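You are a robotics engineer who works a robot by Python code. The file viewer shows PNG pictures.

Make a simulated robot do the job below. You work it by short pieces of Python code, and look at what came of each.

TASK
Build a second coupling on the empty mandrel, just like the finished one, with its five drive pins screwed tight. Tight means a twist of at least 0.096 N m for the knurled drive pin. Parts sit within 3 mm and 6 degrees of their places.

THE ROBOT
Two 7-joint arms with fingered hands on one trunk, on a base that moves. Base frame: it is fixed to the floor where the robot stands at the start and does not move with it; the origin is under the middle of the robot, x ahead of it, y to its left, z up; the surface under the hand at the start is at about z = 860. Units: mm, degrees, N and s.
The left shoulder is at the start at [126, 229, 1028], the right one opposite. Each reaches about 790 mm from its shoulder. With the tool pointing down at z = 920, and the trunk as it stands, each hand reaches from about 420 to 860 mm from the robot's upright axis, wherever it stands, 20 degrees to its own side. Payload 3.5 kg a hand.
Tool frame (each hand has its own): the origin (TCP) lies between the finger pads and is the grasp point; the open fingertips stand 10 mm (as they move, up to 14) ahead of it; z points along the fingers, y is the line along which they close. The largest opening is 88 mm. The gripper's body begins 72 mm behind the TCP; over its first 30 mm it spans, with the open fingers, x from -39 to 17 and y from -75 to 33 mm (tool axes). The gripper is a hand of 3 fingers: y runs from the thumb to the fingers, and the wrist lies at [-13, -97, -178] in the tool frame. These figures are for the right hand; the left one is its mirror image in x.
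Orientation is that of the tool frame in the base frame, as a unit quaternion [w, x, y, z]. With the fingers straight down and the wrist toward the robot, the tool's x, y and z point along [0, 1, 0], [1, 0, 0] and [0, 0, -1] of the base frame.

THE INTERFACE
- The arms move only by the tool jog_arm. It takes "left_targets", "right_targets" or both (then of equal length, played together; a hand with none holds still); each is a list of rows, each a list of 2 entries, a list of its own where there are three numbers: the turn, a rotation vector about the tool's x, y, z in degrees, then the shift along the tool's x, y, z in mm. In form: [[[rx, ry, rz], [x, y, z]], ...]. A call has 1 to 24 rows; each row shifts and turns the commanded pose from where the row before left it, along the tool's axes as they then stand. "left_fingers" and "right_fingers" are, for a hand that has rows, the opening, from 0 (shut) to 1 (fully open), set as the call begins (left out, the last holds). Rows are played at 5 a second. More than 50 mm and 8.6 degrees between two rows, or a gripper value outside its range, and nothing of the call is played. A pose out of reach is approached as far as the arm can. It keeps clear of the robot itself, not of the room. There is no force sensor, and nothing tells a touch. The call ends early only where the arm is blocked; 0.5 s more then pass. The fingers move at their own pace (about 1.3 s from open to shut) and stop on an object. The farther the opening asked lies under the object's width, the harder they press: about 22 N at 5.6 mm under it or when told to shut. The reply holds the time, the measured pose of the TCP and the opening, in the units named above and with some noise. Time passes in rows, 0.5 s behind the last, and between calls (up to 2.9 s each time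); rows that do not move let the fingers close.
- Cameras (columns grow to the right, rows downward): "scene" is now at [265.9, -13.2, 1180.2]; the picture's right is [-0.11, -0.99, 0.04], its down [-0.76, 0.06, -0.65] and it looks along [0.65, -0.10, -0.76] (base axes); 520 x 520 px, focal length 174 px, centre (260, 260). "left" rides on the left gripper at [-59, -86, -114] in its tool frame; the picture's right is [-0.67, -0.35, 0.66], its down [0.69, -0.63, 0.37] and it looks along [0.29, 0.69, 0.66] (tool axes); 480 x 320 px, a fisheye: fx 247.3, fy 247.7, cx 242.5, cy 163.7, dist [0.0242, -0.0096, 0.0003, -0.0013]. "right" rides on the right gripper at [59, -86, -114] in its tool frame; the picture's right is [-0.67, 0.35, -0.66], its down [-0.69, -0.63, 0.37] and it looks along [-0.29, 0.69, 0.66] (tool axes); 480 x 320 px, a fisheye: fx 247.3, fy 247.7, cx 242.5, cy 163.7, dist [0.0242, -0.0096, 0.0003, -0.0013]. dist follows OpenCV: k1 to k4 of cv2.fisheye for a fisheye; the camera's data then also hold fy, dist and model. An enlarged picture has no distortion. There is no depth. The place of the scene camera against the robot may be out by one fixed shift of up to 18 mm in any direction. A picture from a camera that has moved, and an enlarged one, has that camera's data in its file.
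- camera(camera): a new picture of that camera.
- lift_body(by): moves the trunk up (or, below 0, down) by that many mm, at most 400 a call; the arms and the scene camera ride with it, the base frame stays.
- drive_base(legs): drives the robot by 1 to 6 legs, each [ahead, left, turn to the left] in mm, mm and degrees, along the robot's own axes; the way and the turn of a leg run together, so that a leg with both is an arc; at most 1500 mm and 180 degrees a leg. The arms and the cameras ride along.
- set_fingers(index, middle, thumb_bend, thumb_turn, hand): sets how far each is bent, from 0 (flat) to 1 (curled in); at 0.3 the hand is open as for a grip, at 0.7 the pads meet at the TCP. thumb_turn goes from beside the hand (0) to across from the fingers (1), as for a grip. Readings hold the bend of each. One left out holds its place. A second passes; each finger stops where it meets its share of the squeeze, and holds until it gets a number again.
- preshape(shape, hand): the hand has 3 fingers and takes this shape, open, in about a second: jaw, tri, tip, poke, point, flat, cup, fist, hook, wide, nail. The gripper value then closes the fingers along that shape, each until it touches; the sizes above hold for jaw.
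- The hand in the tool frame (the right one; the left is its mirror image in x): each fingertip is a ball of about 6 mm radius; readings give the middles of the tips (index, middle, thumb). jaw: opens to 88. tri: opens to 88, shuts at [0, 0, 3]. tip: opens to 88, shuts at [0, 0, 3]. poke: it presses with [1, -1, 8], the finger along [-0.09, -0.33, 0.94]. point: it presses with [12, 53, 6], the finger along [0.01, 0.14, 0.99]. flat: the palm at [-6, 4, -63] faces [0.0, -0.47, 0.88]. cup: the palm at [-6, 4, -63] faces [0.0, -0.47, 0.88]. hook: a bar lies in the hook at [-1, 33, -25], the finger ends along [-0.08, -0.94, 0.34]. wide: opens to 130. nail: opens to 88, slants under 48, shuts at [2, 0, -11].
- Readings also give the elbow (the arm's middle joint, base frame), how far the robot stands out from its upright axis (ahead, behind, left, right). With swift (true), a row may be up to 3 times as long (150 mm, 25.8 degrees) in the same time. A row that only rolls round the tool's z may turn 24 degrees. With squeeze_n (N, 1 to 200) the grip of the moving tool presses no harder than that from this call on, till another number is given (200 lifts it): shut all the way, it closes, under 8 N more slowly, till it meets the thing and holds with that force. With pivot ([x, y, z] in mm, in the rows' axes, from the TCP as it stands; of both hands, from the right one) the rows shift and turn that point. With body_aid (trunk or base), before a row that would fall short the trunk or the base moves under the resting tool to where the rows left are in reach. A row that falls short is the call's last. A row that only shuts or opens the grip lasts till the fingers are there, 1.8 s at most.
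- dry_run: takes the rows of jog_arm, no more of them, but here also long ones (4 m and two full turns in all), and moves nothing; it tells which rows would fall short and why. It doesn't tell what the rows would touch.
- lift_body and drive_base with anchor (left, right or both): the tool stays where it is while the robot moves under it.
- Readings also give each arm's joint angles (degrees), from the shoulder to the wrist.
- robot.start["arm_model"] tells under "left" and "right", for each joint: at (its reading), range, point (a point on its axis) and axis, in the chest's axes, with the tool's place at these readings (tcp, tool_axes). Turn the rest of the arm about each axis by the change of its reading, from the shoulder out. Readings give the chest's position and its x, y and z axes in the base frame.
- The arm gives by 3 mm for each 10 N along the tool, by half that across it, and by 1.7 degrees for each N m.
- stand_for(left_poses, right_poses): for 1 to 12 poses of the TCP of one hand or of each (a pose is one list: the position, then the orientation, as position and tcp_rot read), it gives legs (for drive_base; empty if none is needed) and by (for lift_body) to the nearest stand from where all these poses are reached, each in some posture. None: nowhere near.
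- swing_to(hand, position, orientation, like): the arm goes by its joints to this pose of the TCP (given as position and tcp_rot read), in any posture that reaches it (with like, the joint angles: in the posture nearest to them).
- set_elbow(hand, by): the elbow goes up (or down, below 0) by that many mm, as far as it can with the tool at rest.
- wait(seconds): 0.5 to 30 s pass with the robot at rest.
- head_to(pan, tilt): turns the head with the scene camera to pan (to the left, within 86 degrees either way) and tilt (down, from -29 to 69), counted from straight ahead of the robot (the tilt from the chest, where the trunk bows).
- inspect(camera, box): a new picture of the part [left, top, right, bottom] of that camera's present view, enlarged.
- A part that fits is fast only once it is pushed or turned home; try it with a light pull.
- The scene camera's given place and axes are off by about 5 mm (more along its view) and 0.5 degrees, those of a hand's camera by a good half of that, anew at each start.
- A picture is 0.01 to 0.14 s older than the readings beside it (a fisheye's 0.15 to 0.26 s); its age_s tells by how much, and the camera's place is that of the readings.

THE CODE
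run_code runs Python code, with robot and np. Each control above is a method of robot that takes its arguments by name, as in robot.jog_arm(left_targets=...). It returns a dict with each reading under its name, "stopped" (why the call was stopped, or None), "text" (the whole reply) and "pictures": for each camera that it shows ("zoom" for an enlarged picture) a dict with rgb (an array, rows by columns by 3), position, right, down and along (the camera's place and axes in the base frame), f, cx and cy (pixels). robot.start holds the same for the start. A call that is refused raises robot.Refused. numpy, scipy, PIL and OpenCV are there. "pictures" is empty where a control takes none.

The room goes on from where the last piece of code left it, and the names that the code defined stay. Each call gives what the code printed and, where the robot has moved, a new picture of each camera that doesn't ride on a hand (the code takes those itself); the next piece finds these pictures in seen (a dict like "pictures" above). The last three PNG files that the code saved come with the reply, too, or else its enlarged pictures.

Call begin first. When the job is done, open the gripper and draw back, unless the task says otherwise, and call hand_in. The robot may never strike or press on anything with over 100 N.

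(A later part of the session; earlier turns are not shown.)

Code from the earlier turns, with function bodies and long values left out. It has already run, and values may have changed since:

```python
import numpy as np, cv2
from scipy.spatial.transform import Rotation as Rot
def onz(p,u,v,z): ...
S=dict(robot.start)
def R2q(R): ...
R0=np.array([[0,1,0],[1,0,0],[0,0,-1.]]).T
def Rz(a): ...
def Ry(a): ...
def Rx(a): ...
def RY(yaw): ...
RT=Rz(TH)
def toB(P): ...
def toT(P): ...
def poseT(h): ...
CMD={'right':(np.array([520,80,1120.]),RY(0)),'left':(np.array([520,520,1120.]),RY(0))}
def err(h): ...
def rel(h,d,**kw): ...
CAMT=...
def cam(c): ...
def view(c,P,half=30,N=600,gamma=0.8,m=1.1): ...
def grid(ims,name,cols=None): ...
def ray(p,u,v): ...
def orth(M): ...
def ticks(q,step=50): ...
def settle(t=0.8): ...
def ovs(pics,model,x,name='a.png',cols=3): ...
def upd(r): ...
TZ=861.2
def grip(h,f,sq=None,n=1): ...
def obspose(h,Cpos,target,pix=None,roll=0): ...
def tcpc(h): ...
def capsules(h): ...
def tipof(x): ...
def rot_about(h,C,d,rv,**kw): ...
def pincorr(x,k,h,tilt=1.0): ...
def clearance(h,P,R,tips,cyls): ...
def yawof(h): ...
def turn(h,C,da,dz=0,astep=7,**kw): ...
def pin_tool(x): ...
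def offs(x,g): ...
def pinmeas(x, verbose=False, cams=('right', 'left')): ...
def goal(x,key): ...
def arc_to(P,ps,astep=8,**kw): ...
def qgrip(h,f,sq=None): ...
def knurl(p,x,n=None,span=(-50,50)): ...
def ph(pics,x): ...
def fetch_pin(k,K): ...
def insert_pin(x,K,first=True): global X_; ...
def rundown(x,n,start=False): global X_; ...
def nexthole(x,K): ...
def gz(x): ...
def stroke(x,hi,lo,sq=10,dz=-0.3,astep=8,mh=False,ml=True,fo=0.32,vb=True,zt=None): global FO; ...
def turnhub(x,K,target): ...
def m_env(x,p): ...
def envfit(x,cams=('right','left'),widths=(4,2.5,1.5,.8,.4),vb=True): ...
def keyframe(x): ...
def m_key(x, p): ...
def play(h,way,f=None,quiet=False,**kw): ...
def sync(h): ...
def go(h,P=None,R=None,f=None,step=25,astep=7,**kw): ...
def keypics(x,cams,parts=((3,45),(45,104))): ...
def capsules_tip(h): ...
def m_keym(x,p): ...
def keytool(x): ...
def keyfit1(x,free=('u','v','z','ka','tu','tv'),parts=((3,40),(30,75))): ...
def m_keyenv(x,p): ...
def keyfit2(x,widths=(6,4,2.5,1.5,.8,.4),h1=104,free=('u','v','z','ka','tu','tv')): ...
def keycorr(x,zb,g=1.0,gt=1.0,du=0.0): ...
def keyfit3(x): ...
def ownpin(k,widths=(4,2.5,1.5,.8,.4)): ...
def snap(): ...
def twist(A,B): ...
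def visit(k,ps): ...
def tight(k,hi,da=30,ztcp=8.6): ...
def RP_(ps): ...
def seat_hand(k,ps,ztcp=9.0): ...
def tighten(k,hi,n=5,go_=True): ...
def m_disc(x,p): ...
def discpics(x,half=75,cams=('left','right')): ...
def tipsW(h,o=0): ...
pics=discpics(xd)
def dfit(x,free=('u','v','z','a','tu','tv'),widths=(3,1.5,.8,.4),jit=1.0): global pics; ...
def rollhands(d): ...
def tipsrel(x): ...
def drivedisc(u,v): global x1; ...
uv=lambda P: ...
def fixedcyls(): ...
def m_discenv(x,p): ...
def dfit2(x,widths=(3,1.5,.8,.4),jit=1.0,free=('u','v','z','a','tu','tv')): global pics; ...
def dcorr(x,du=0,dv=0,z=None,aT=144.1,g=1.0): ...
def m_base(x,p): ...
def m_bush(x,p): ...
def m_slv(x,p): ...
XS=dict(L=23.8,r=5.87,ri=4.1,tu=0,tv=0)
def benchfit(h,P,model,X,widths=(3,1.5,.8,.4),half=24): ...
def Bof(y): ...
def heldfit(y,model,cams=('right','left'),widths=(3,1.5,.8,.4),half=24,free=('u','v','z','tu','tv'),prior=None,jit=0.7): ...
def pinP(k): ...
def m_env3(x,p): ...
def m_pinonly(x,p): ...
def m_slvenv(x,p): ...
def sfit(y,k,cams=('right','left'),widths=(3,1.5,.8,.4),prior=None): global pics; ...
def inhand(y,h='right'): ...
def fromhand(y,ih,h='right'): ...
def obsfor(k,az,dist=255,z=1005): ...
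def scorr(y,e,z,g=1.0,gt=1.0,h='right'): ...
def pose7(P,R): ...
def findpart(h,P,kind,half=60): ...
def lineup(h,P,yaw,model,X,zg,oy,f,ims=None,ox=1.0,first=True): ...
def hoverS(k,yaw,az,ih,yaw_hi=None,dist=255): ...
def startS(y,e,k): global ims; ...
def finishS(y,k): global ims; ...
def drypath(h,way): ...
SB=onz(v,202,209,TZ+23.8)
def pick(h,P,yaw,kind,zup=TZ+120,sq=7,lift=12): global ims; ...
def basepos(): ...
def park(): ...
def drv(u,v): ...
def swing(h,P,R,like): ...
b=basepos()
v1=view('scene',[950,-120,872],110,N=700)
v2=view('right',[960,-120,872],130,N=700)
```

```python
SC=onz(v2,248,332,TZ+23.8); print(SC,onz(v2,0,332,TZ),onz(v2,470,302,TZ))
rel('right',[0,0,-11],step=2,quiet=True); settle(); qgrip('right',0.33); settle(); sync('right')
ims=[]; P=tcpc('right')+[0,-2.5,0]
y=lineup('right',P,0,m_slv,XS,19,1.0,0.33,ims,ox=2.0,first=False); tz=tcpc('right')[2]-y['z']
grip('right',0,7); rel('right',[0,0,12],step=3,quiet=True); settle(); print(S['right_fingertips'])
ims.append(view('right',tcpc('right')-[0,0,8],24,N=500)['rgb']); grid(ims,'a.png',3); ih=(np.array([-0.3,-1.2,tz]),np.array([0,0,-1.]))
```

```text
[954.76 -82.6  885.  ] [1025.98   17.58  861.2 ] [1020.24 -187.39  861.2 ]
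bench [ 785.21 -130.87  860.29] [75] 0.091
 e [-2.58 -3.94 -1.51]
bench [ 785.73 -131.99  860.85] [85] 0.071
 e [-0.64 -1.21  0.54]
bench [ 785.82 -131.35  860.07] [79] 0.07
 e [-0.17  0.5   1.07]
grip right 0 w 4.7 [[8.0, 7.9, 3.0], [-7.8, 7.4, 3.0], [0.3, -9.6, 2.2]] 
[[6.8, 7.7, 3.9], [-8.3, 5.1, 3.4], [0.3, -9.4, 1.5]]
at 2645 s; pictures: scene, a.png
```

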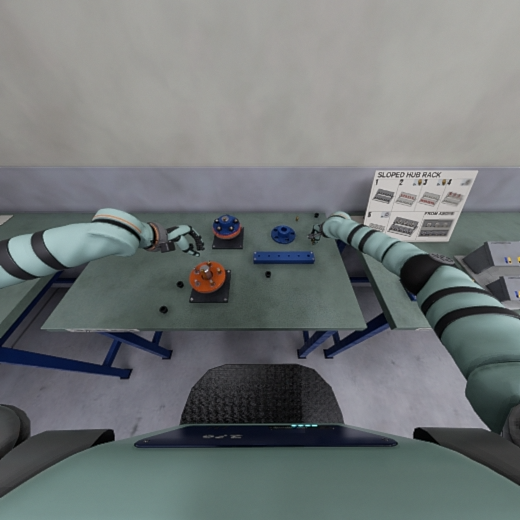

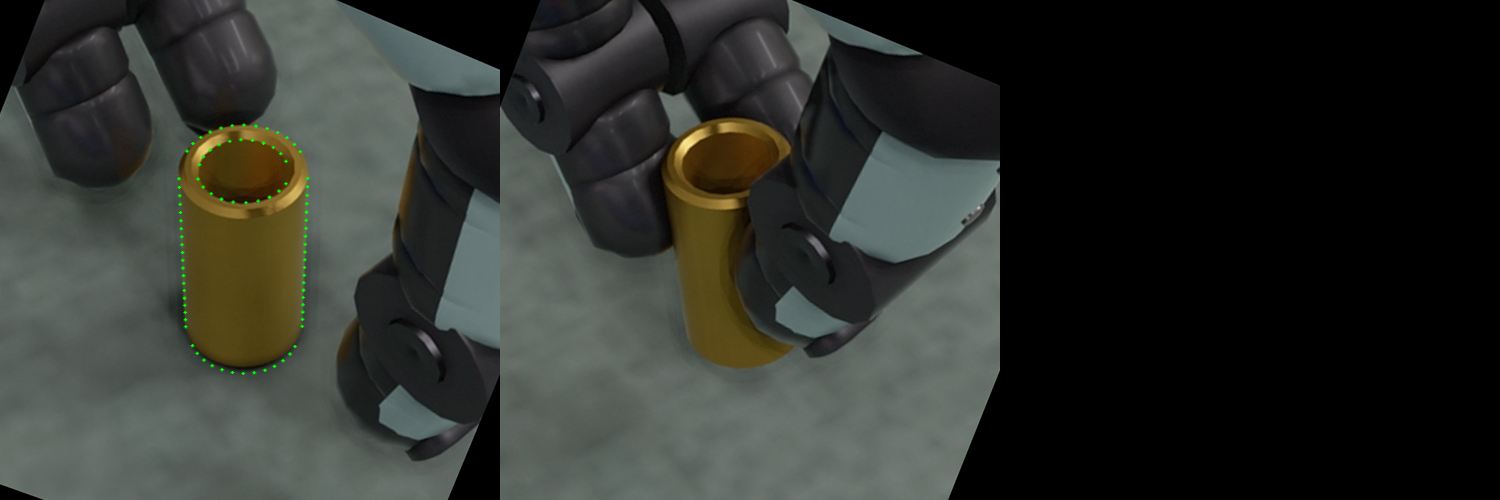

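```python
go('right',CMD['right'][0]*[1,1,0]+[0,0,1000],step=15); go('right',basepos()+[520,-200,1060],RY(10))
drv(105,385)
P,R=obsfor(1,100); print(drypath('left',[(P+[0,30,60],R),(P,R)]))
print(drypath('right',[(pinP(1)*[1,1,0]+[0,0,1035],RY(-5)),(pinP(1)*[1,1,0]+[0,0,955],RY(-5))]))
go('left',P+[0,30,60],R)
y,e=hoverS(1,-5,100,ih); ovs(pics,m_slvenv,y,cols=2); print(S['right_joint angles'],S['left_joint angles'])
```

```text
drive None [241.4 306.1 -23.2] [103.92 375.73   0.  ]
(array([ 4.28,  5.41, -1.15]), array([ 0.01, -0.07, -0.21])) (array([2.39, 5.32, 0.4 ]), array([-0.01, -0.26, -0.14]))
(6, 'every row is in reach')
(5, 'every row is in reach')
{'u': 586.5, 'v': 343.41, 'z': 970.62, 'tu': 1.77, 'tv': 0.33, 'pu': 585.83, 'pv': 342.34, 'ah': -1.59} med 0.135 [61, 138, 87, 110] off [[-0.9, -0.3, -0.3], [1.2, 2.0, -0.3]]
  to pin [-0.67 -1.07] gap 7.47 inhand [ 1.3 -1.1 18.8]
{'u': 586.65, 'v': 343.32, 'z': 970.68, 'tu': 1.23, 'tv': 1.42, 'pu': 585.45, 'pv': 342.59, 'ah': -1.61} med 0.097 [89, 153, 41, 139] off [[-0.9, -0.3, -0.3], [1.2, 1.1, -0.3]]
  to pin [-1.2  -0.73] gap 7.53 inhand [ 1.1 -0.9 18.8]
[70.1, 33.1, -73.5, 103.6, 68.9, -104.4, 122.5] [40.6, 37.6, -39.0, 71.3, 141.0, -64.2, -65.0]
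at 2669 s; pictures: scene, a.png
```

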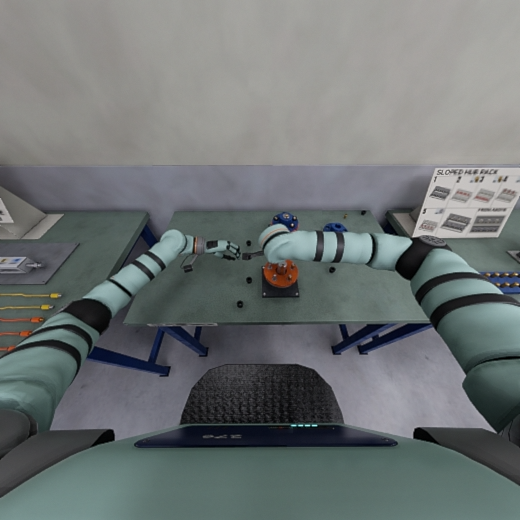

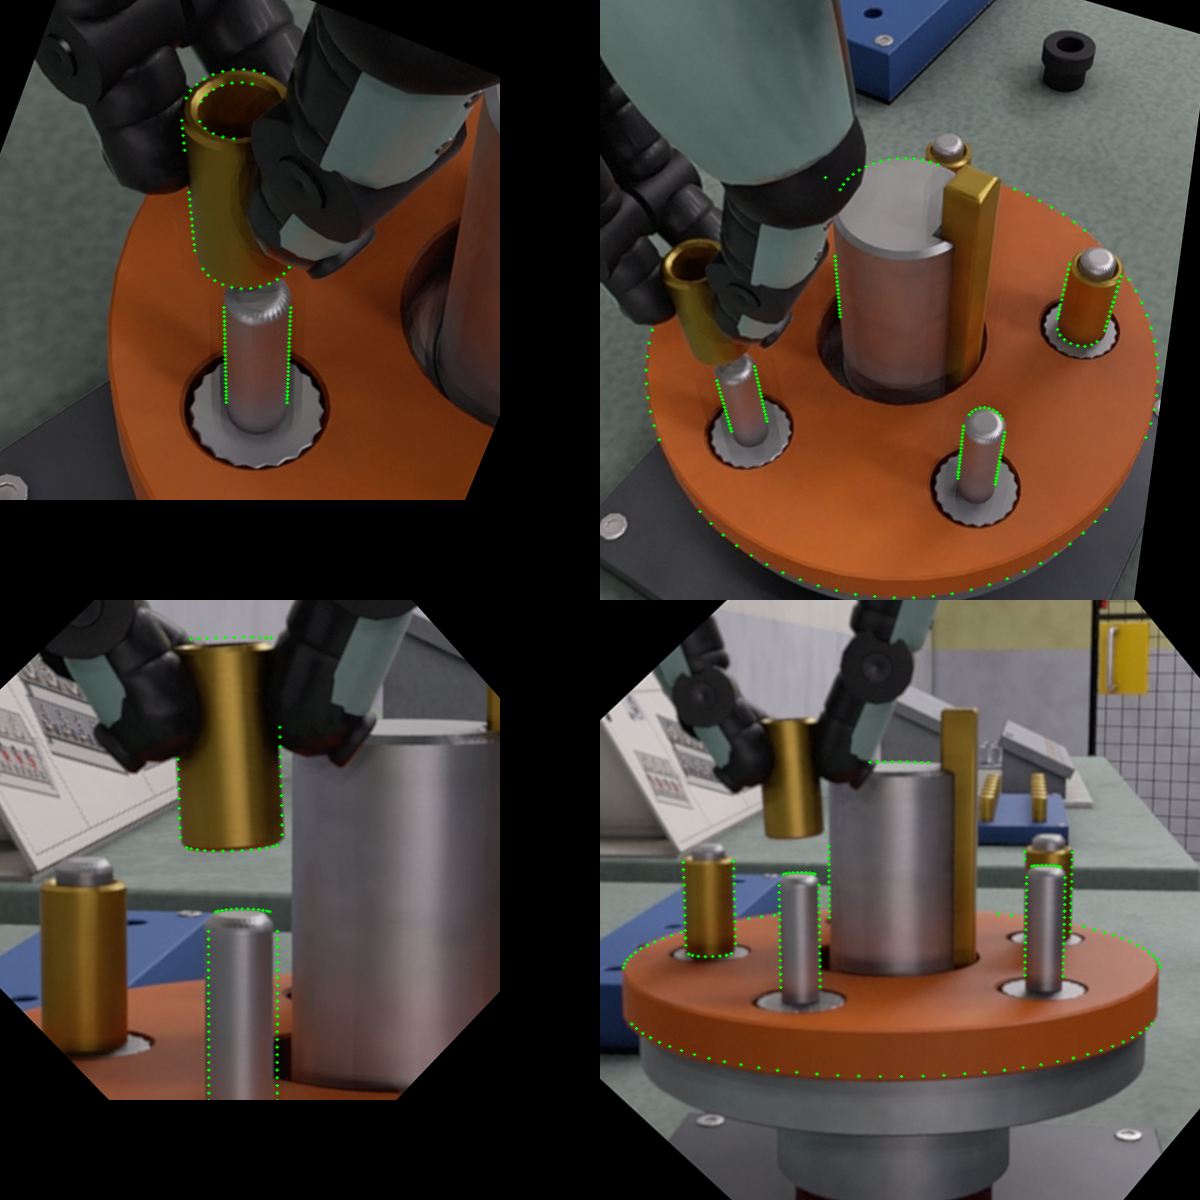

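```python
y=dict(y,pu=585.9,pv=342.3); e=np.array([y['pu']-y['u'],y['pv']-y['v']])
y,e=startS(y,e,1); y=finishS(y,1)
```

```text
{'u': 585.84, 'v': 342.36, 'z': 966.03, 'tu': 0.41, 'tv': 0.51, 'pu': 585.94, 'pv': 342.28, 'ah': -1.64} med 0.087 [93, 139, 89, 136] off [[-0.6, -0.1, 0.6], [1.3, 1.0, -0.4]]
  to pin [ 0.1  -0.08] gap 2.88 inhand [ 1.2 -0.7 18.9]
{'u': 586.36, 'v': 342.49, 'z': 959.48, 'tu': 0.48, 'tv': 0.41, 'pu': 585.96, 'pv': 342.27, 'ah': -1.62} med 0.086 [74, 120, 73, 115] off [[-1.4, 0.9, 0.0], [1.2, 1.1, -0.3]]
  to pin [-0.4  -0.22] gap -3.67 inhand [ 1.5 -0.8 19.1]
{'u': 586.0, 'v': 342.2, 'z': 948.86, 'tu': 0.91, 'tv': 0.04, 'pu': 586.07, 'pv': 342.11, 'ah': -1.76} med 0.098 [52, 106, 44, 104] off [[-0.5, -0.0, 1.1], [1.3, 0.8, -0.4]]
  to pin [ 0.07 -0.09] gap -14.29 inhand [ 1.5 -1.2 18.8]
{'u': 586.1, 'v': 341.91, 'z': 935.66, 'tu': -0.03, 'tv': 0.47, 'pu': 586.01, 'pv': 342.4, 'ah': -1.7} med 0.1 [76, 131, 73, 115] off [[-0.8, 0.3, 0.6], [1.3, 1.1, -0.4]]
  to pin [-0.08  0.49] gap -27.49 inhand [ 1.1 -0.  43.9]
at 2681 s; pictures: scene, a.png
```

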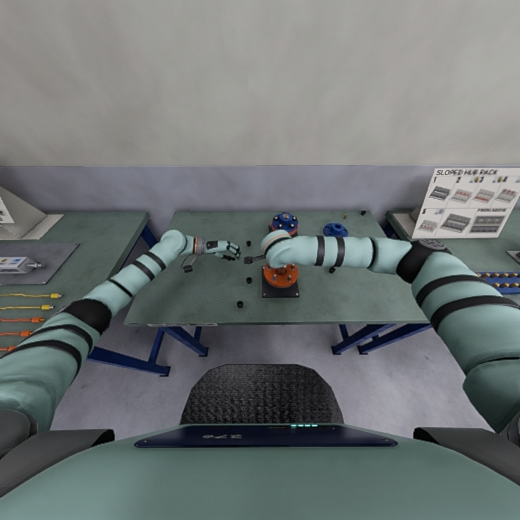

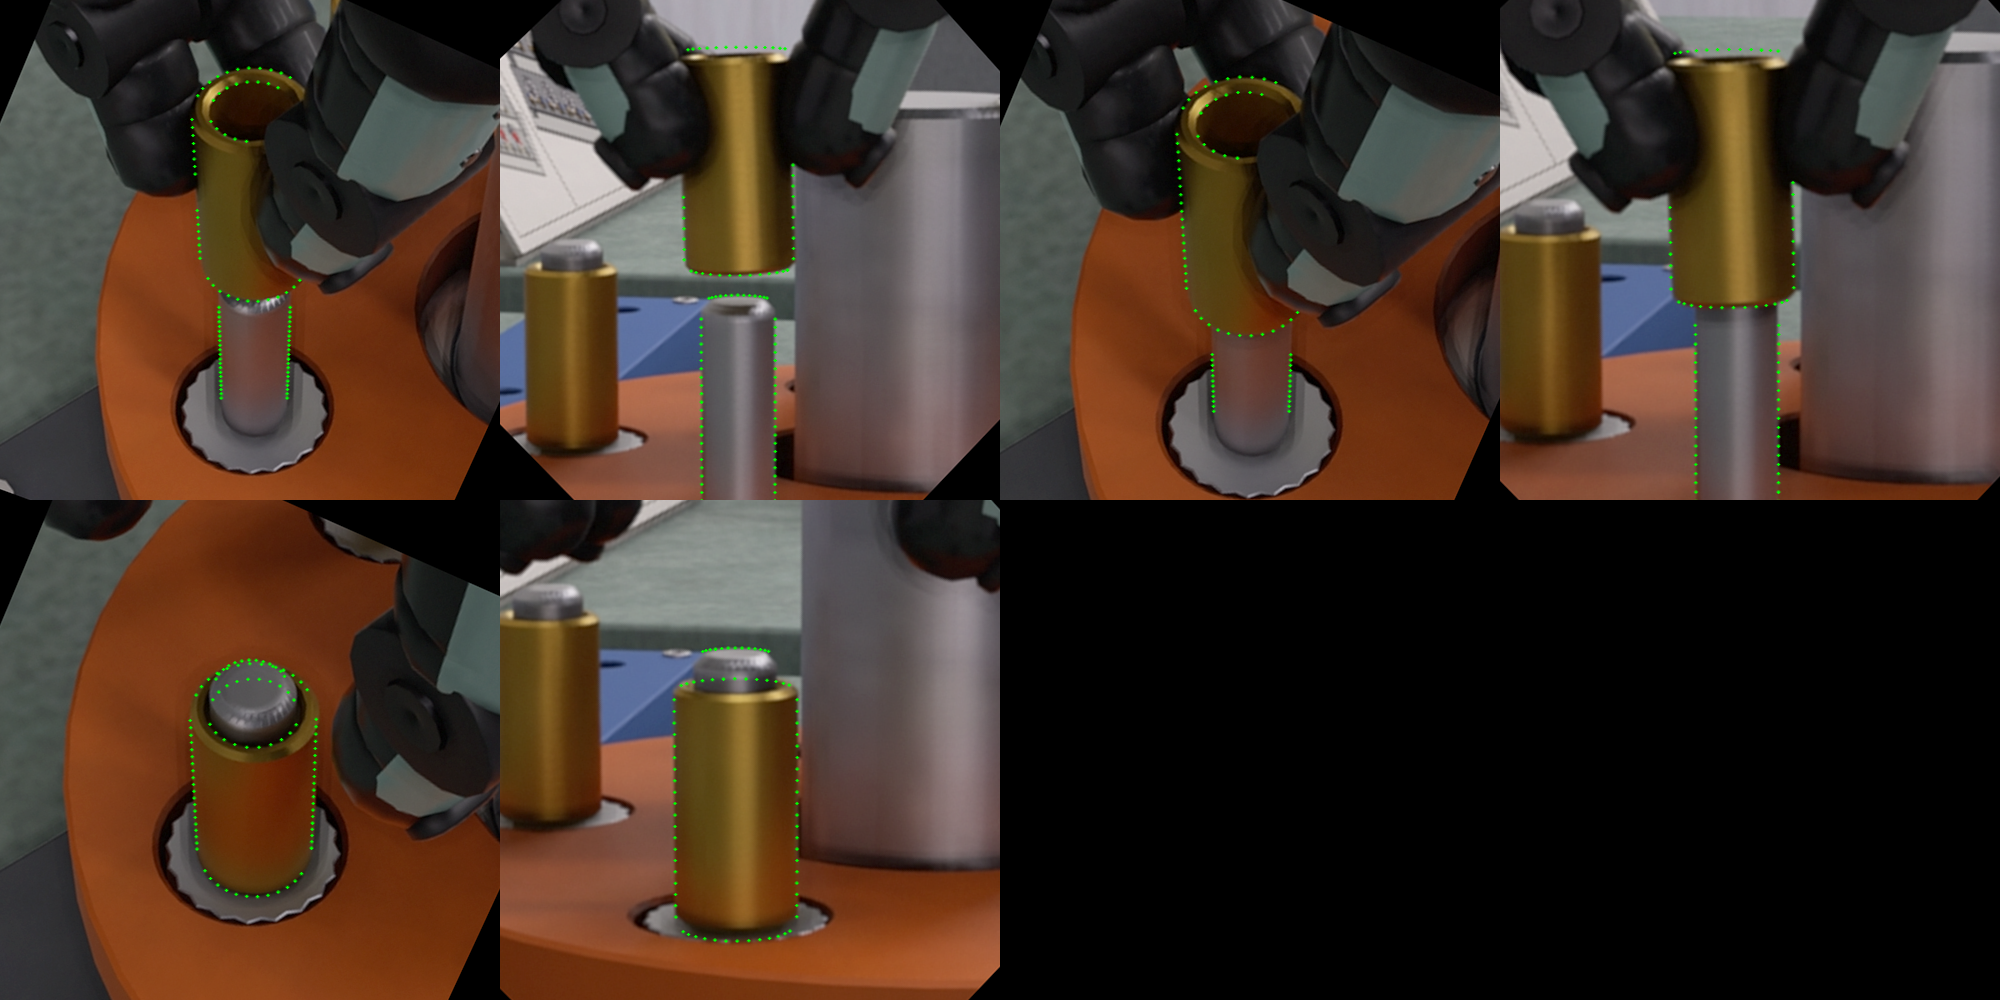

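```python
def park():
    for h in('right','left'): sync(h); go(h,CMD[h][0]*[1,1,0]+[0,0,max(1045,CMD[h][0][2])],step=15)
    b=basepos(); go('right',b+[500,-200,1080],Rx(15)@RY(10)); go('left',b+[480,190,1080],Rx(-20)@RY(-15))
    print(S['left_joint angles'],S['right_joint angles'])
park(); drv(20,100)
for P,yw in(((950,-82),0),((980,-188),0),((980,-188),50),((980,-188),-50)):
    print(P,yw,robot.stand_for(right_poses=[pose7([P[0],P[1],880],RY(yw)),pose7([P[0],P[1],980],RY(yw))])['text'][:300].replace('\n',' '))
p1=cam('scene'); grid([p1['rgb']],'a.png',1)
```

```text
[61.8, 78.0, -63.5, 118.4, 78.3, -46.6, 69.4] [56.3, 70.9, -52.1, 113.7, 81.0, -62.9, 71.3]
drive None [ 58.4  85.2 -23.8] [ 20.82 101.17   0.  ]
(array([-2.53,  0.03, -0.66]), array([-0.  , -0.  ,  0.44])) (array([ 0.22,  1.42, -0.3 ]), array([0.07, 0.06, 0.38]))
(950, -82) 0 legs: [[300.0, 0.0, 0.0]] by: -200.0
(980, -188) 0 legs: [[300.0, 0.0, 0.0]] by: -200.0
(980, -188) 50 legs: [[300.0, -75.0, 0.0], [0.0, 0.0, 15.0]] by: -200.0
(980, -188) -50 legs: [[300.0, 0.0, 0.0], [0.0, 0.0, 15.0]] by: -200.0
at 2695 s; pictures: scene, a.png
```

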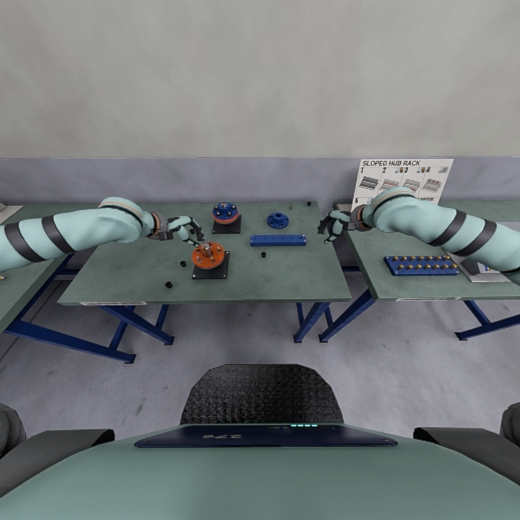

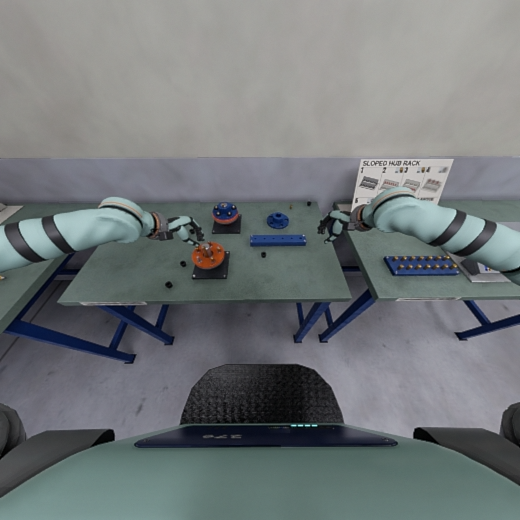

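```python
b=basepos(); go('right',b+[600,-200,1100],Rx(15)@RY(10)); go('left',b+[580,230,1120],Rx(-20)@RY(-15))
def lift(by,anchor='both'):
    kw=dict(anchor=anchor) if anchor else {}
    r=upd(robot.lift_body(by=by,**kw)); settle()
    for h in('left','right'):
        print(h,err(h)); sync(h)
    print(r['stopped'],S['chest position'],toT(S['chest position']),S['chest axes'][2],S['trunk travel left (down, up)'],S['left_joint angles'],S['right_joint angles'],S['left_elbow'],S['right_elbow'])
lift(-240)
upd(robot.head_to(pan=0,tilt=55)); settle()
grid([cam('scene')['rgb']],'a.png',1)
```

```text
left (array([1.33, 0.01, 1.19]), array([-0.16,  0.07,  0.34]))
right (array([ 0.91,  0.9 , -0.3 ]), array([0.06, 0.01, 0.19]))
None [125.2, 55.8, 1010.2] [  93.79   99.96 1010.2 ] [0.2994, -0.1304, 0.9452] [-99.0, 355.0] [111.3, 85.4, -50.0, 93.3, 132.3, -92.1, 62.0] [109.3, 72.7, -45.1, 91.4, 122.6, -101.4, 73.3] [509.1, 402.2, 1114.9] [198.6, -449.3, 1101.3]
at 2707 s; pictures: scene, a.png
```

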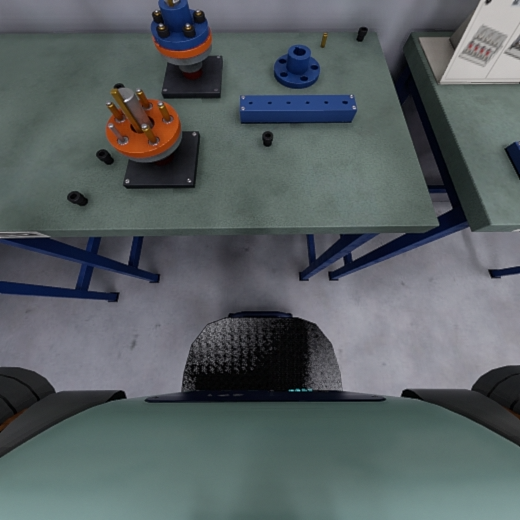

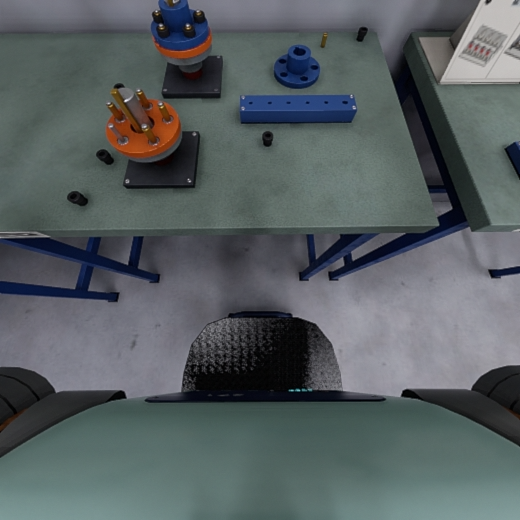

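```python
p2=cam('scene'); print(p2['position'])
for du in(100,):
  for P,yw in(((950,-82),0),((950,-82),-20),((980,-188),0),((980,-188),30),((980,-188),-30),((980,-188),-60)):
    print(du,P,yw,drypath('right',[([P[0]-du,P[1]+30,985],RY(yw)),([P[0]-du,P[1]+30,878],RY(yw))]))
upd(robot.head_to(pan=0,tilt=25)); settle()
w1=view('scene',[1020,-250,900],260,N=800); w2=view('right',[1020,-250,900],260,N=800)
grid([w1['rgb'],w2['rgb']],'a.png',2)
```

```text
[ 251.85   98.38 1149.  ]
100 (950, -82) 0 (6, 'right hand would fall short: row 4, 5, 6 (row 4: the arm is stretched; short by 44.0 mm and 3.0 degrees; the last pose is in reach with the trunk moved by -50.0 mm; with body_aid the robot looks for a place from which the rows are in reach)')
100 (950, -82) -20 (6, 'right hand would fall short: row 4, 5, 6 (row 4: the arm is stretched; short by 46.0 mm and 6.0 degrees; no clear posture reaches the last pose from here; it does with the base 100.0 mm ahead and 0.0 to the left; it does with the tool turned by [1.0, -30.0, 0.0] degrees about the base axes; with body_aid the robot looks for a place from which the rows are in reach)')
100 (980, -188) 0 (7, 'right hand would fall short: row 4, 5, 6, 7 (row 4: the arm is stretched; short by 21.0 mm and 1.0 degrees; no clear posture reaches the last pose from here; it does with the base 100.0 mm ahead and 0.0 to the left; with body_aid the robot looks for a place from which the rows are in reach)')
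100 (980, -188) 30 (7, 'right hand would fall short: row 4, 5, 6, 7 (row 4: the arm is stretched; short by 45.0 mm and 3.0 degrees; no clear posture reaches the last pose from here; it does with the base 200.0 mm ahead and 0.0 to the left; with body_aid the robot looks for a place from which the rows are in reach)')
100 (980, -188) -30 (7, 'right hand would fall short: row 4, 5, 6, 7 (row 4: the arm is stretched; short by 17.0 mm and 2.0 degrees; no clear posture reaches the last pose from here; it does with the base 100.0 mm ahead and 0.0 to the left; with body_aid the robot looks for a place from which the rows are in reach)')
100 (980, -188) -60 (7, 'right hand would fall short: row 4, 5, 6, 7 (row 4: the arm is stretched; short by 30.0 mm and 7.0 degrees; no clear posture reaches the last pose from here; it does with the base 200.0 mm ahead and 0.0 to the left; with body_aid the robot looks for a place from which the rows are in reach)')
at 2709 s; pictures: scene, a.png
```

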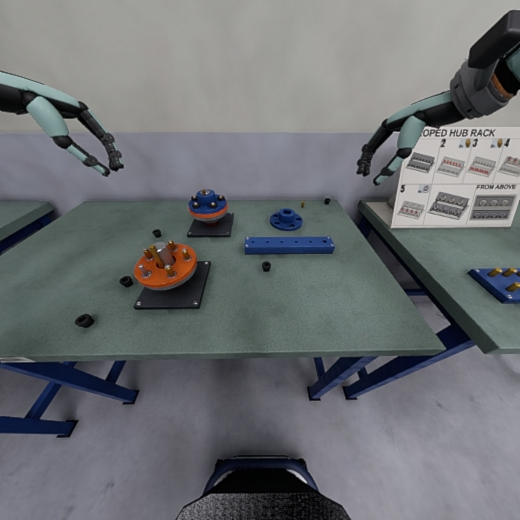

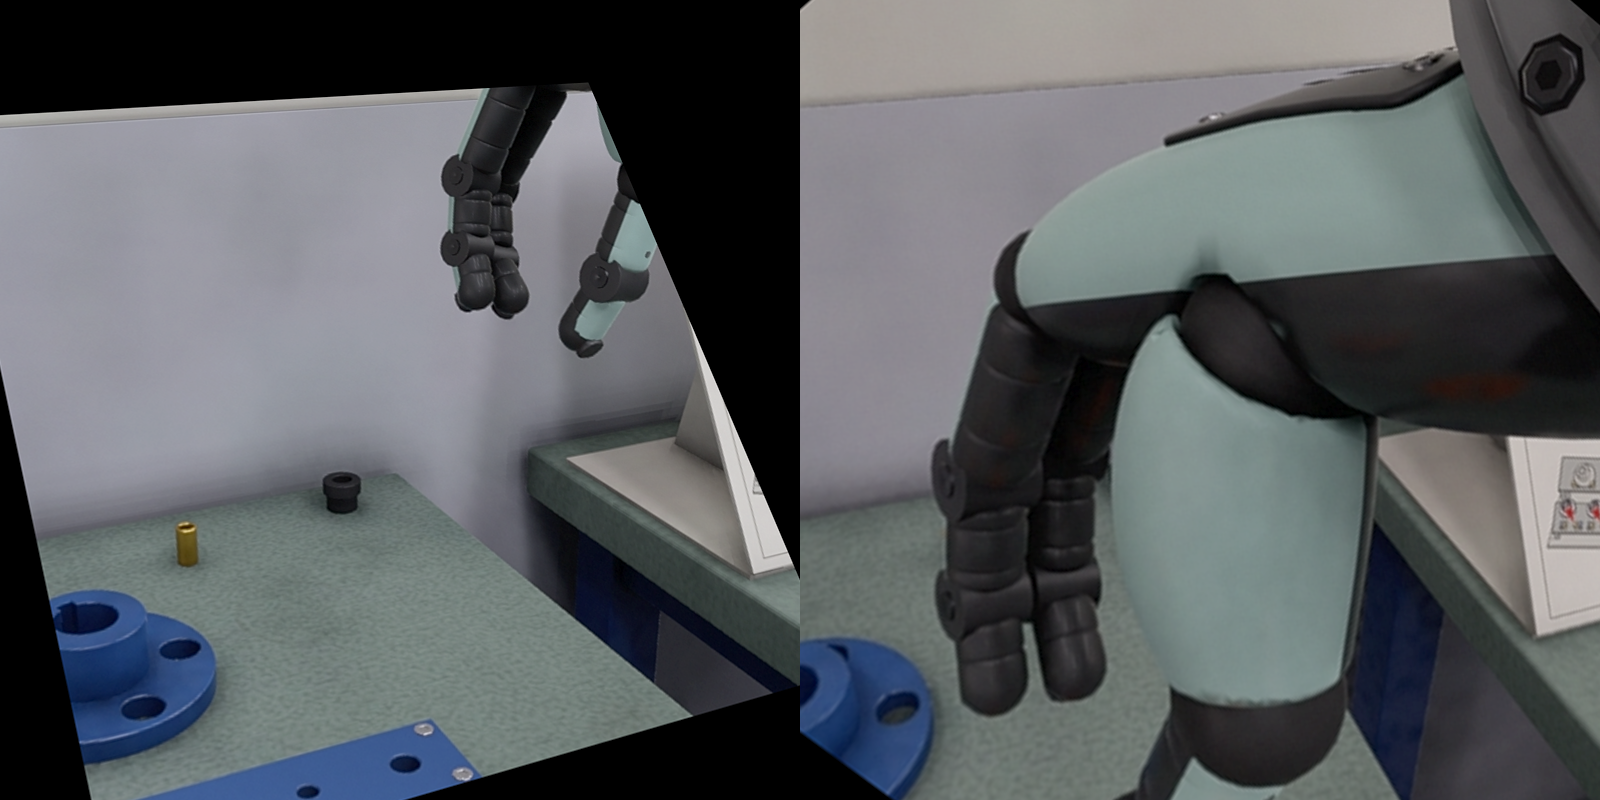

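```python
P,R,a=obspose('left',np.array([400.,620,1090]),[260,100,760]); print(P,a)
print(drypath('left',[(P,R)]))
print(onz(w1,187,527,TZ+23),onz(w1,342,479,TZ+20.5),onz(w1,398,474,TZ),onz(w1,50,540,TZ))
# wall line from two cameras
def wall(pts):
    A=[];b_=[]
    for p,u_,v_ in pts:
        o,d=ray(p,u_,v_); s=d[2]/d[0]; A.append([s,-1]); b_.append(s*o[0]-o[2])
    return np.linalg.lstsq(np.array(A),np.array(b_),rcond=None)[0]
print(wall([(w1,20,127),(w1,400,103),(w2,20,105),(w2,500,75)]),w1['position'],w2['position'])
```

```text
[424.13 498.28 997.95] [-107.18   12.83]
(6, 'left hand would fall short: row 4, 5, 6 (row 4: joint 5 at its end (1 is at the shoulder); short by 37.0 mm and 13.0 degrees; another posture of the arm reaches the last pose; with body_aid the robot looks for a place from which the rows are in reach)')
[926.65 -77.54 884.2 ] [ 956.15 -181.28  881.7 ] [ 992.16 -235.23  861.2 ] [991.28 -15.39 861.2 ]
[1148.31 1071.85] [ 294.58   97.9  1189.7 ] [ 523.92  -86.34 1217.91]
at 2709 s; pictures: scene
```

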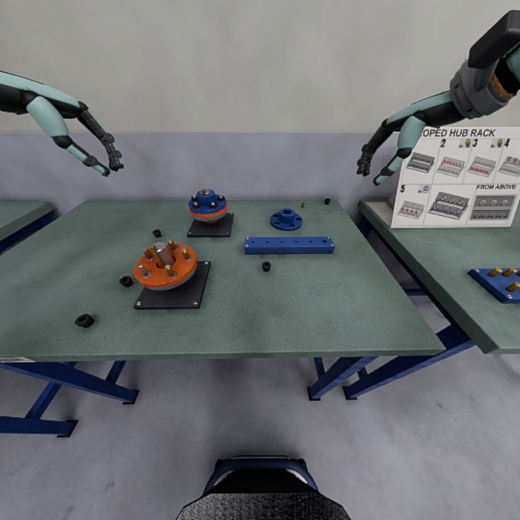

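```python
p3=cam('scene')
def rowedge(p,col,r0,r1):
    g=p['rgb'][r0:r1,col-5:col+5].astype(float).mean(1); d=np.linalg.norm(np.diff(g,axis=0),axis=1); k=d.argmax(); w=d[k-1:k+2]; return r0+k+1+(w[2]-w[0])/w.sum()
print(wall([(p1,c,rowedge(p1,c,150,168)) for c in(200,260,320)]+[(p3,c,rowedge(p3,c,122,142)) for c in(200,260,320)]),p1['position'])
t,M=CAMT['left']
for yw in(-100,-90,-80,-70):
  for P in([420,520,1000],[380,600,1000],[480,480,1050]):
    for rl in (0,-20):
        R=Rz(yw)@Rx(rl)@R0; C=np.array(P)+R@t; d=(R@orth(M)).T@(np.array([260,100,780])-C); th=np.arctan2(np.hypot(d[0],d[1]),d[2]); px=242+247*th*d[:2]/np.hypot(d[0],d[1])-[0,79]
        print(yw,P,rl,px.round(),drypath('left',[(P,R)])[1][:40])
```

```text
[1039.55 1086.33] [ 123.63  100.46 1450.9 ]
-100 [420, 520, 1000] 0 [264.  71.] left hand would fall short: row 3, 4, 5 
-100 [420, 520, 1000] -20 [246.  97.] left hand would fall short: row 3, 4, 5 
-100 [380, 600, 1000] 0 [239.  76.] left hand would fall short: row 3, 4, 5,
-100 [380, 600, 1000] -20 [220.  96.] left hand would fall short: row 3, 4, 5,
-100 [480, 480, 1050] 0 [298.  68.] left hand would fall short: row 3, 4, 5 
-100 [480, 480, 1050] -20 [279. 104.] left hand would fall short: row 3, 4, 5 
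-90 [420, 520, 1000] 0 [288.  52.] left hand would fall short: row 4, 5 (ro
-90 [420, 520, 1000] -20 [275.  86.] left hand would fall short: row 3, 4, 5 
-90 [380, 600, 1000] 0 [263.  54.] left hand would fall short: row 4, 5, 6 
-90 [380, 600, 1000] -20 [249.  82.] left hand would fall short: row 3, 4, 5,
-90 [480, 480, 1050] 0 [324.  53.] left hand would fall short: row 4, 5 (ro
-90 [480, 480, 1050] -20 [307.  96.] left hand would fall short: row 3, 4, 5 
-80 [420, 520, 1000] 0 [316.  35.] left hand would fall short: row 4, 5 (ro
-80 [420, 520, 1000] -20 [305.  78.] left hand would fall short: row 3, 4, 5 
-80 [380, 600, 1000] 0 [290.  34.] left hand would fall short: row 4, 5, 6 
-80 [380, 600, 1000] -20 [280.  71.] left hand would fall short: row 3, 4, 5,
-80 [480, 480, 1050] 0 [353.  42.] left hand would fall short: row 3, 4 (ro
-80 [480, 480, 1050] -20 [336.  93.] left hand would fall short: row 3, 4 (ro
-70 [420, 520, 1000] 0 [346.  23.] left hand would fall short: row 5 (row 5
-70 [420, 520, 1000] -20 [336.  74.] left hand would fall short: row 3, 4, 5 
-70 [380, 600, 1000] 0 [320.  18.] left hand would fall short: row 5, 6 (ro
-70 [380, 600, 1000] -20 [312.  63.] left hand would fall short: row 4, 5, 6 
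-70 [480, 480, 1050] 0 [383.  34.] left hand would fall short: row 4 (row 4
-70 [480, 480, 1050] -20 [367.  93.] left hand would fall short: row 3, 4 (ro
at 2709 s; pictures: scene
```

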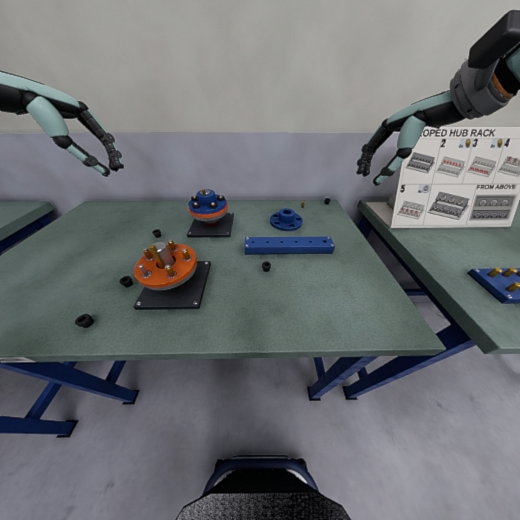

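```python
cands=[]
for yw in(-80,-60,-45,-30):
  for rl in (-30,-50,-70):
    for pt in (0,20,40):
      for P in([450,480,1020],[420,600,1020]):
        R=Rz(yw)@Ry(pt)@Rx(rl)@R0; C=np.array(P)+R@t; d=(R@orth(M)).T@(np.array([260,100,780])-C); th=np.arctan2(np.hypot(d[0],d[1]),d[2]); px=np.array([242,164])+247*th*d[:2]/np.hypot(d[0],d[1])
        if 270<px[0]<420 and 70<px[1]<260: cands.append((np.linalg.norm(Rot.from_matrix(R@CMD['left'][1].T).as_rotvec(degrees=True)),yw,rl,pt,P,px.round(),R))
cands.sort(key=lambda c:c[0]); ok=[]
for c in cands[:16]:
    tx=drypath('left',[(c[4],c[6])])[1]; print(np.round(c[0]),c[1:6],tx[:40])
    if tx.startswith('every'): ok.append(c)
```

```text
33.0 (-45, -30, 0, [450, 480, 1020], array([415., 135.])) left hand would fall short: row 4 (row 4
33.0 (-45, -30, 0, [420, 600, 1020], array([400., 102.])) left hand would fall short: row 4, 5 (ro
35.0 (-30, -50, 0, [450, 480, 1020], array([407., 220.])) left hand would fall short: row 4 (row 4
35.0 (-30, -50, 0, [420, 600, 1020], array([404., 186.])) left hand would fall short: row 4, 5 (ro
40.0 (-45, -30, 20, [450, 480, 1020], array([396.,  96.])) left hand would fall short: row 3, 4 (ro
41.0 (-30, -50, 20, [450, 480, 1020], array([390., 189.])) left hand would fall short: row 3, 4 (ro
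41.0 (-30, -50, 20, [420, 600, 1020], array([394., 152.])) left hand would fall short: row 3, 4, 5 
44.0 (-45, -50, 0, [450, 480, 1020], array([374., 189.])) left hand would fall short: row 3, 4 (ro
44.0 (-45, -50, 0, [420, 600, 1020], array([364., 158.])) left hand would fall short: row 3, 4, 5 
47.0 (-45, -50, 20, [450, 480, 1020], array([364., 151.])) left hand would fall short: row 3, 4 (ro
47.0 (-45, -50, 20, [420, 600, 1020], array([361., 115.])) left hand would fall short: row 3, 4, 5 
48.0 (-30, -30, 40, [450, 480, 1020], array([414.,  96.])) left hand would fall short: row 3, 4 (ro
48.0 (-60, -30, 0, [450, 480, 1020], array([372., 118.])) left hand would fall short: row 3, 4 (ro
48.0 (-60, -30, 0, [420, 600, 1020], array([351.,  91.])) left hand would fall short: row 3, 4, 5 
52.0 (-60, -30, 20, [450, 480, 1020], array([355.,  70.])) left hand would fall short: row 3, 4 (ro
53.0 (-30, -50, 40, [450, 480, 1020], array([381., 154.])) left hand would fall short: row 3, 4 (ro
at 2709 s; pictures: scene
```

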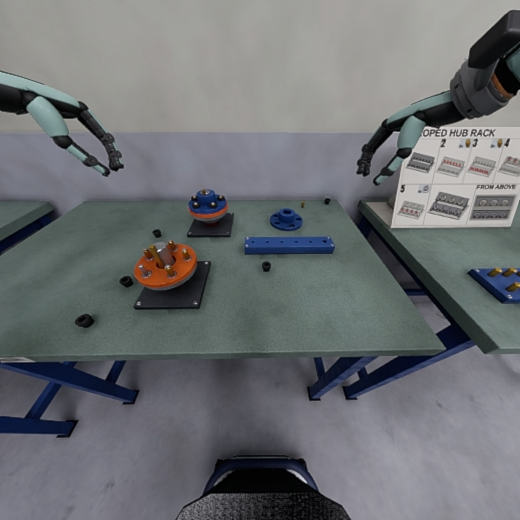

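```python
hp=[]
for pan in(55,-55):
    upd(robot.head_to(pan=pan,tilt=55)); settle(); hp.append(cam('scene')); print(hp[-1]['position'])
upd(robot.head_to(pan=0,tilt=40)); settle()
grid([ticks(p) if False else cv2.resize(p['rgb'],(1040,1040),interpolation=cv2.INTER_CUBIC) for p in hp],'a.png',2)
```

```text
[ 218.49  168.21 1160.7 ]
[ 216.72   29.7  1160.7 ]
at 2717 s; pictures: scene
```

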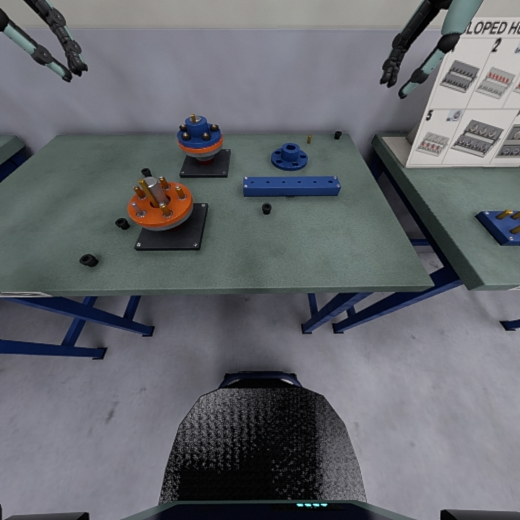

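```python
grid([cv2.resize(p['rgb'],(780,780),interpolation=cv2.INTER_CUBIC) for p in hp],'b.png',2)
```

```text
at 2717 s; pictures: b.png
```

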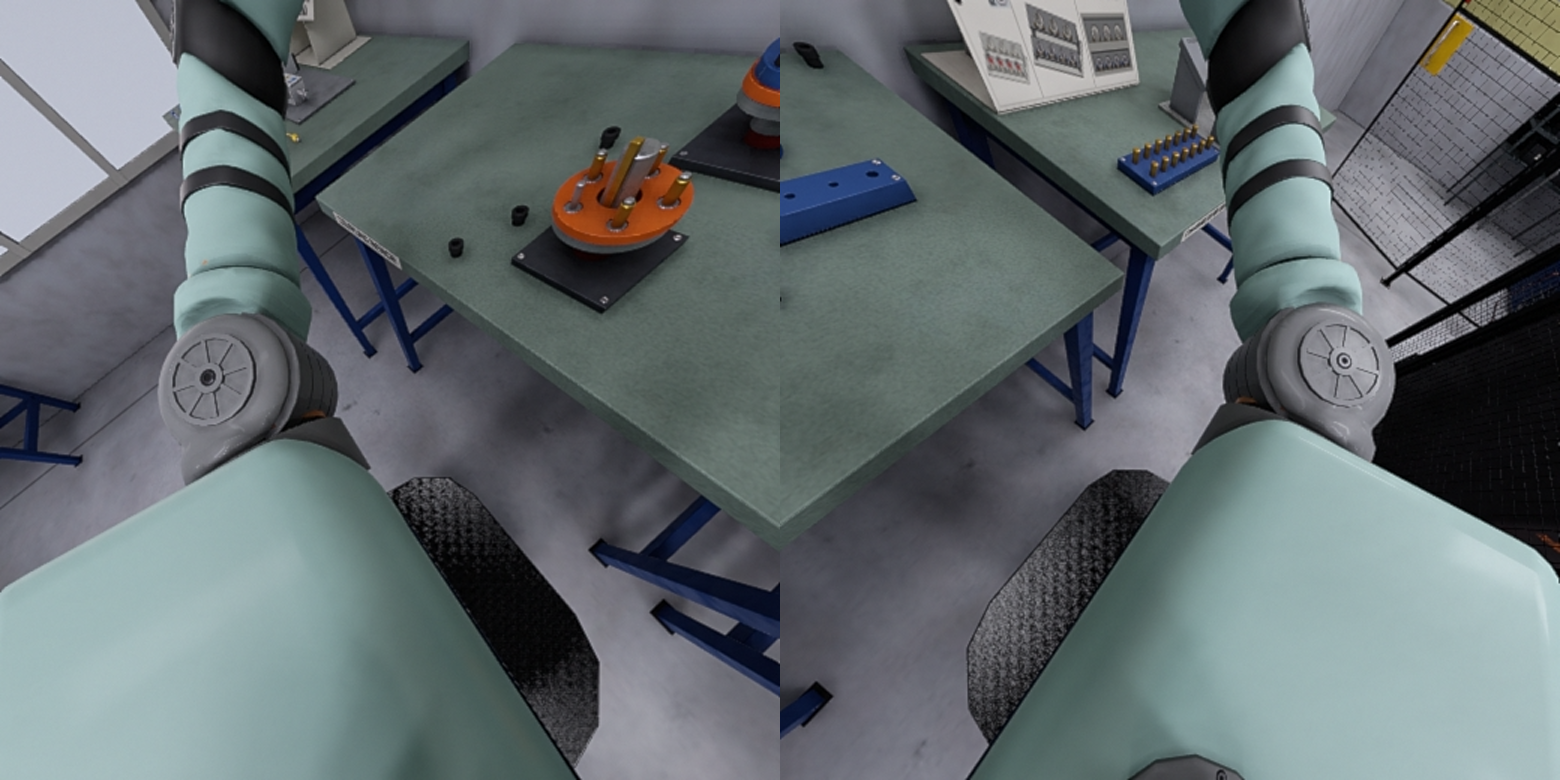

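```python
drv(130,105)
b=basepos(); go('left',b+[520,260,1130],Rx(-20)@RY(-10))
drv(205,105)
for P,yw in(((950,-82),0),((980,-188),0),((980,-188),20),((980,-188),-20)):
    print(P,yw,drypath('right',[([P[0],P[1],985],RY(yw)),([P[0],P[1],878],RY(yw))]))
v2=view('right',[960,-130,872],110,N=700); grid([v2['rgb']],'a.png',1)
```

```text
drive None [162.6  46.3 -23.8] [131.95 105.69   0.  ]
(array([1.07, 0.12, 0.69]), array([-0.16,  0.07,  0.34])) (array([0.94, 0.81, 0.1 ]), array([ 0.08, -0.  ,  0.26]))
drive None [231.4  16.2 -24. ] [207.04 104.61   0.  ]
(array([-4.19,  3.48,  2.05]), array([-0.23,  0.02,  0.65])) (array([-2.84,  3.63, -0.41]), array([ 0.08, -0.  ,  0.46]))
(950, -82) 0 (5, 'every row is in reach')
(980, -188) 0 (6, 'every row is in reach')
(980, -188) 20 (6, 'every row is in reach')
(980, -188) -20 (6, 'every row is in reach')
at 2724 s; pictures: scene, a.png
```

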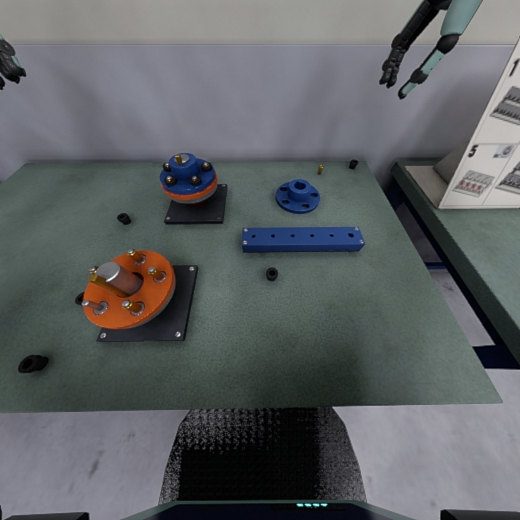

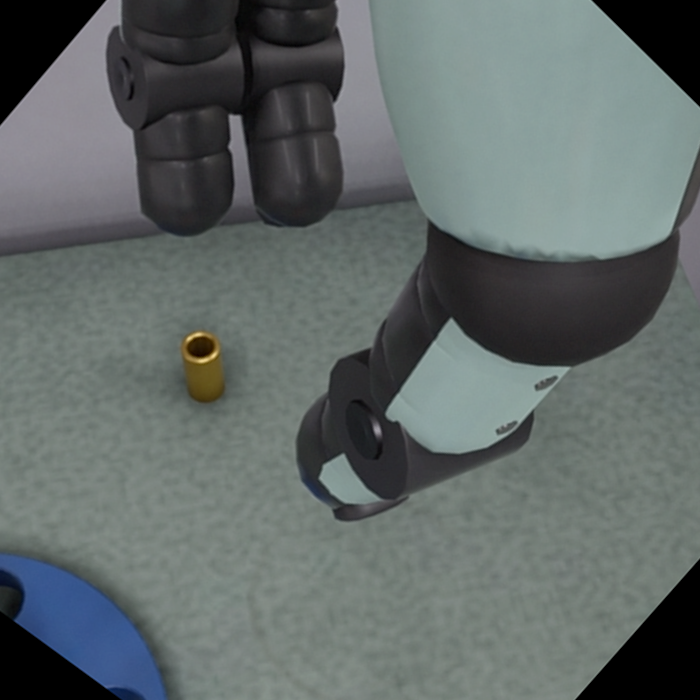

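```python
SC=onz(v2,201,346,TZ+23.8); print(SC)
pa=cam('right')
go('right',[930,-170,1000],RY(10),f=0.42)
Q,p=findpart('right',(975,-185),'bush')
v3=view('right',[1020,-150,900],150,N=700); pb=cam('right')
grid([p['rgb'],v3['rgb']],'a.png',2)
```

```text
[960.38 -84.11 885.  ]
found (np.float64(19.144689709476356), array([ 992.7, -192.3,  873.7]), np.float64(589.0751999999999))
at 2728 s; pictures: scene, a.png
```

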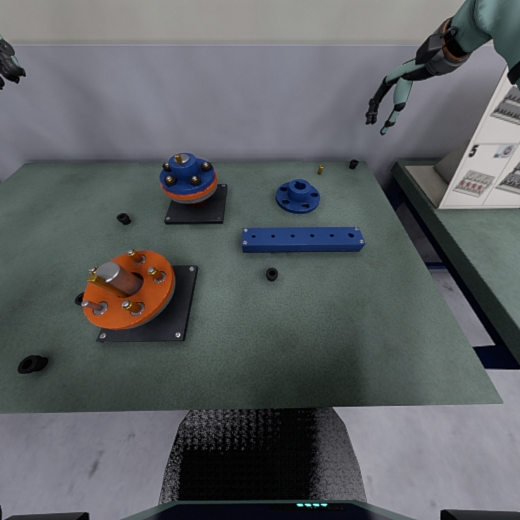

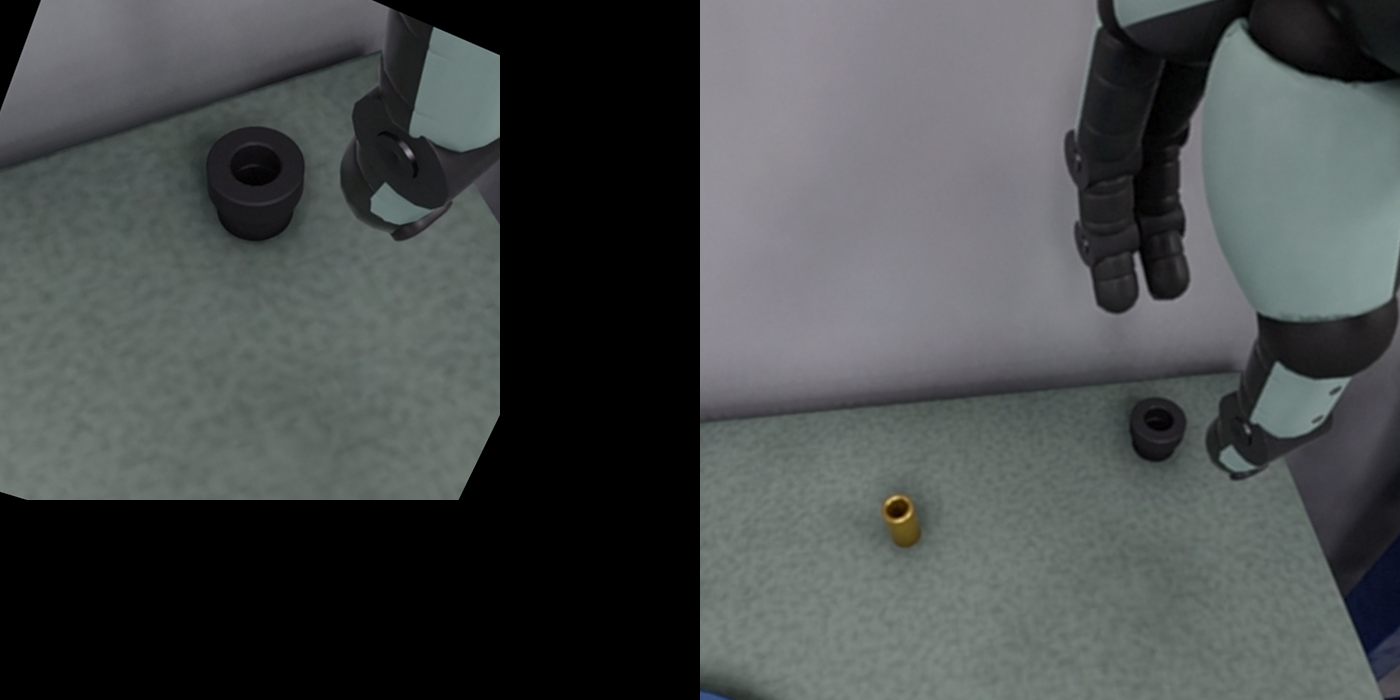

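```python
print(onz(v3,300,397,TZ),onz(v3,20,420,TZ))
def wallpts(vs):
    out=[]
    for v_ in vs:
        try: p=view('right',[1060,v_,1088],40,N=200)
        except Exception as e_: print('no',v_); continue
        g=cv2.GaussianBlur(p['rgb'].astype(np.float32),(0,0),1.5)[:,95:105].mean(1); ok=p['rgb'][:,95:105].max(2).min(1)>0
        d=np.linalg.norm(np.diff(g,axis=0),axis=1)*(cv2.erode(ok.astype(np.uint8)[:,None],np.ones((11,1),np.uint8))[1:,0]); k=d.argmax(); out.append((p,100,k+1.)); print(v_,k,d.max().round(1))
    return out
A_=wallpts([0,-60,-120])
go('right',[900,-170,1100],RY(10)); B_=wallpts([0,-60,-120])
print(wall(A_+B_),A_[0][0]['position'],B_[0][0]['position']); grid([p['rgb'] for p,_,_ in A_+B_],'a.png',6)
```

```text
[1027.08 -126.85  861.2 ] [1029.33    2.89  861.2 ]
no 0
-60 115 0.5
-120 70 11.9
0 95 13.8
-60 96 15.5
-120 96 14.9
[1052.98 1092.24] [ 833.13 -127.4  1114.43] [ 800.65 -129.34 1214.63]
at 2730 s; pictures: scene, a.png
```

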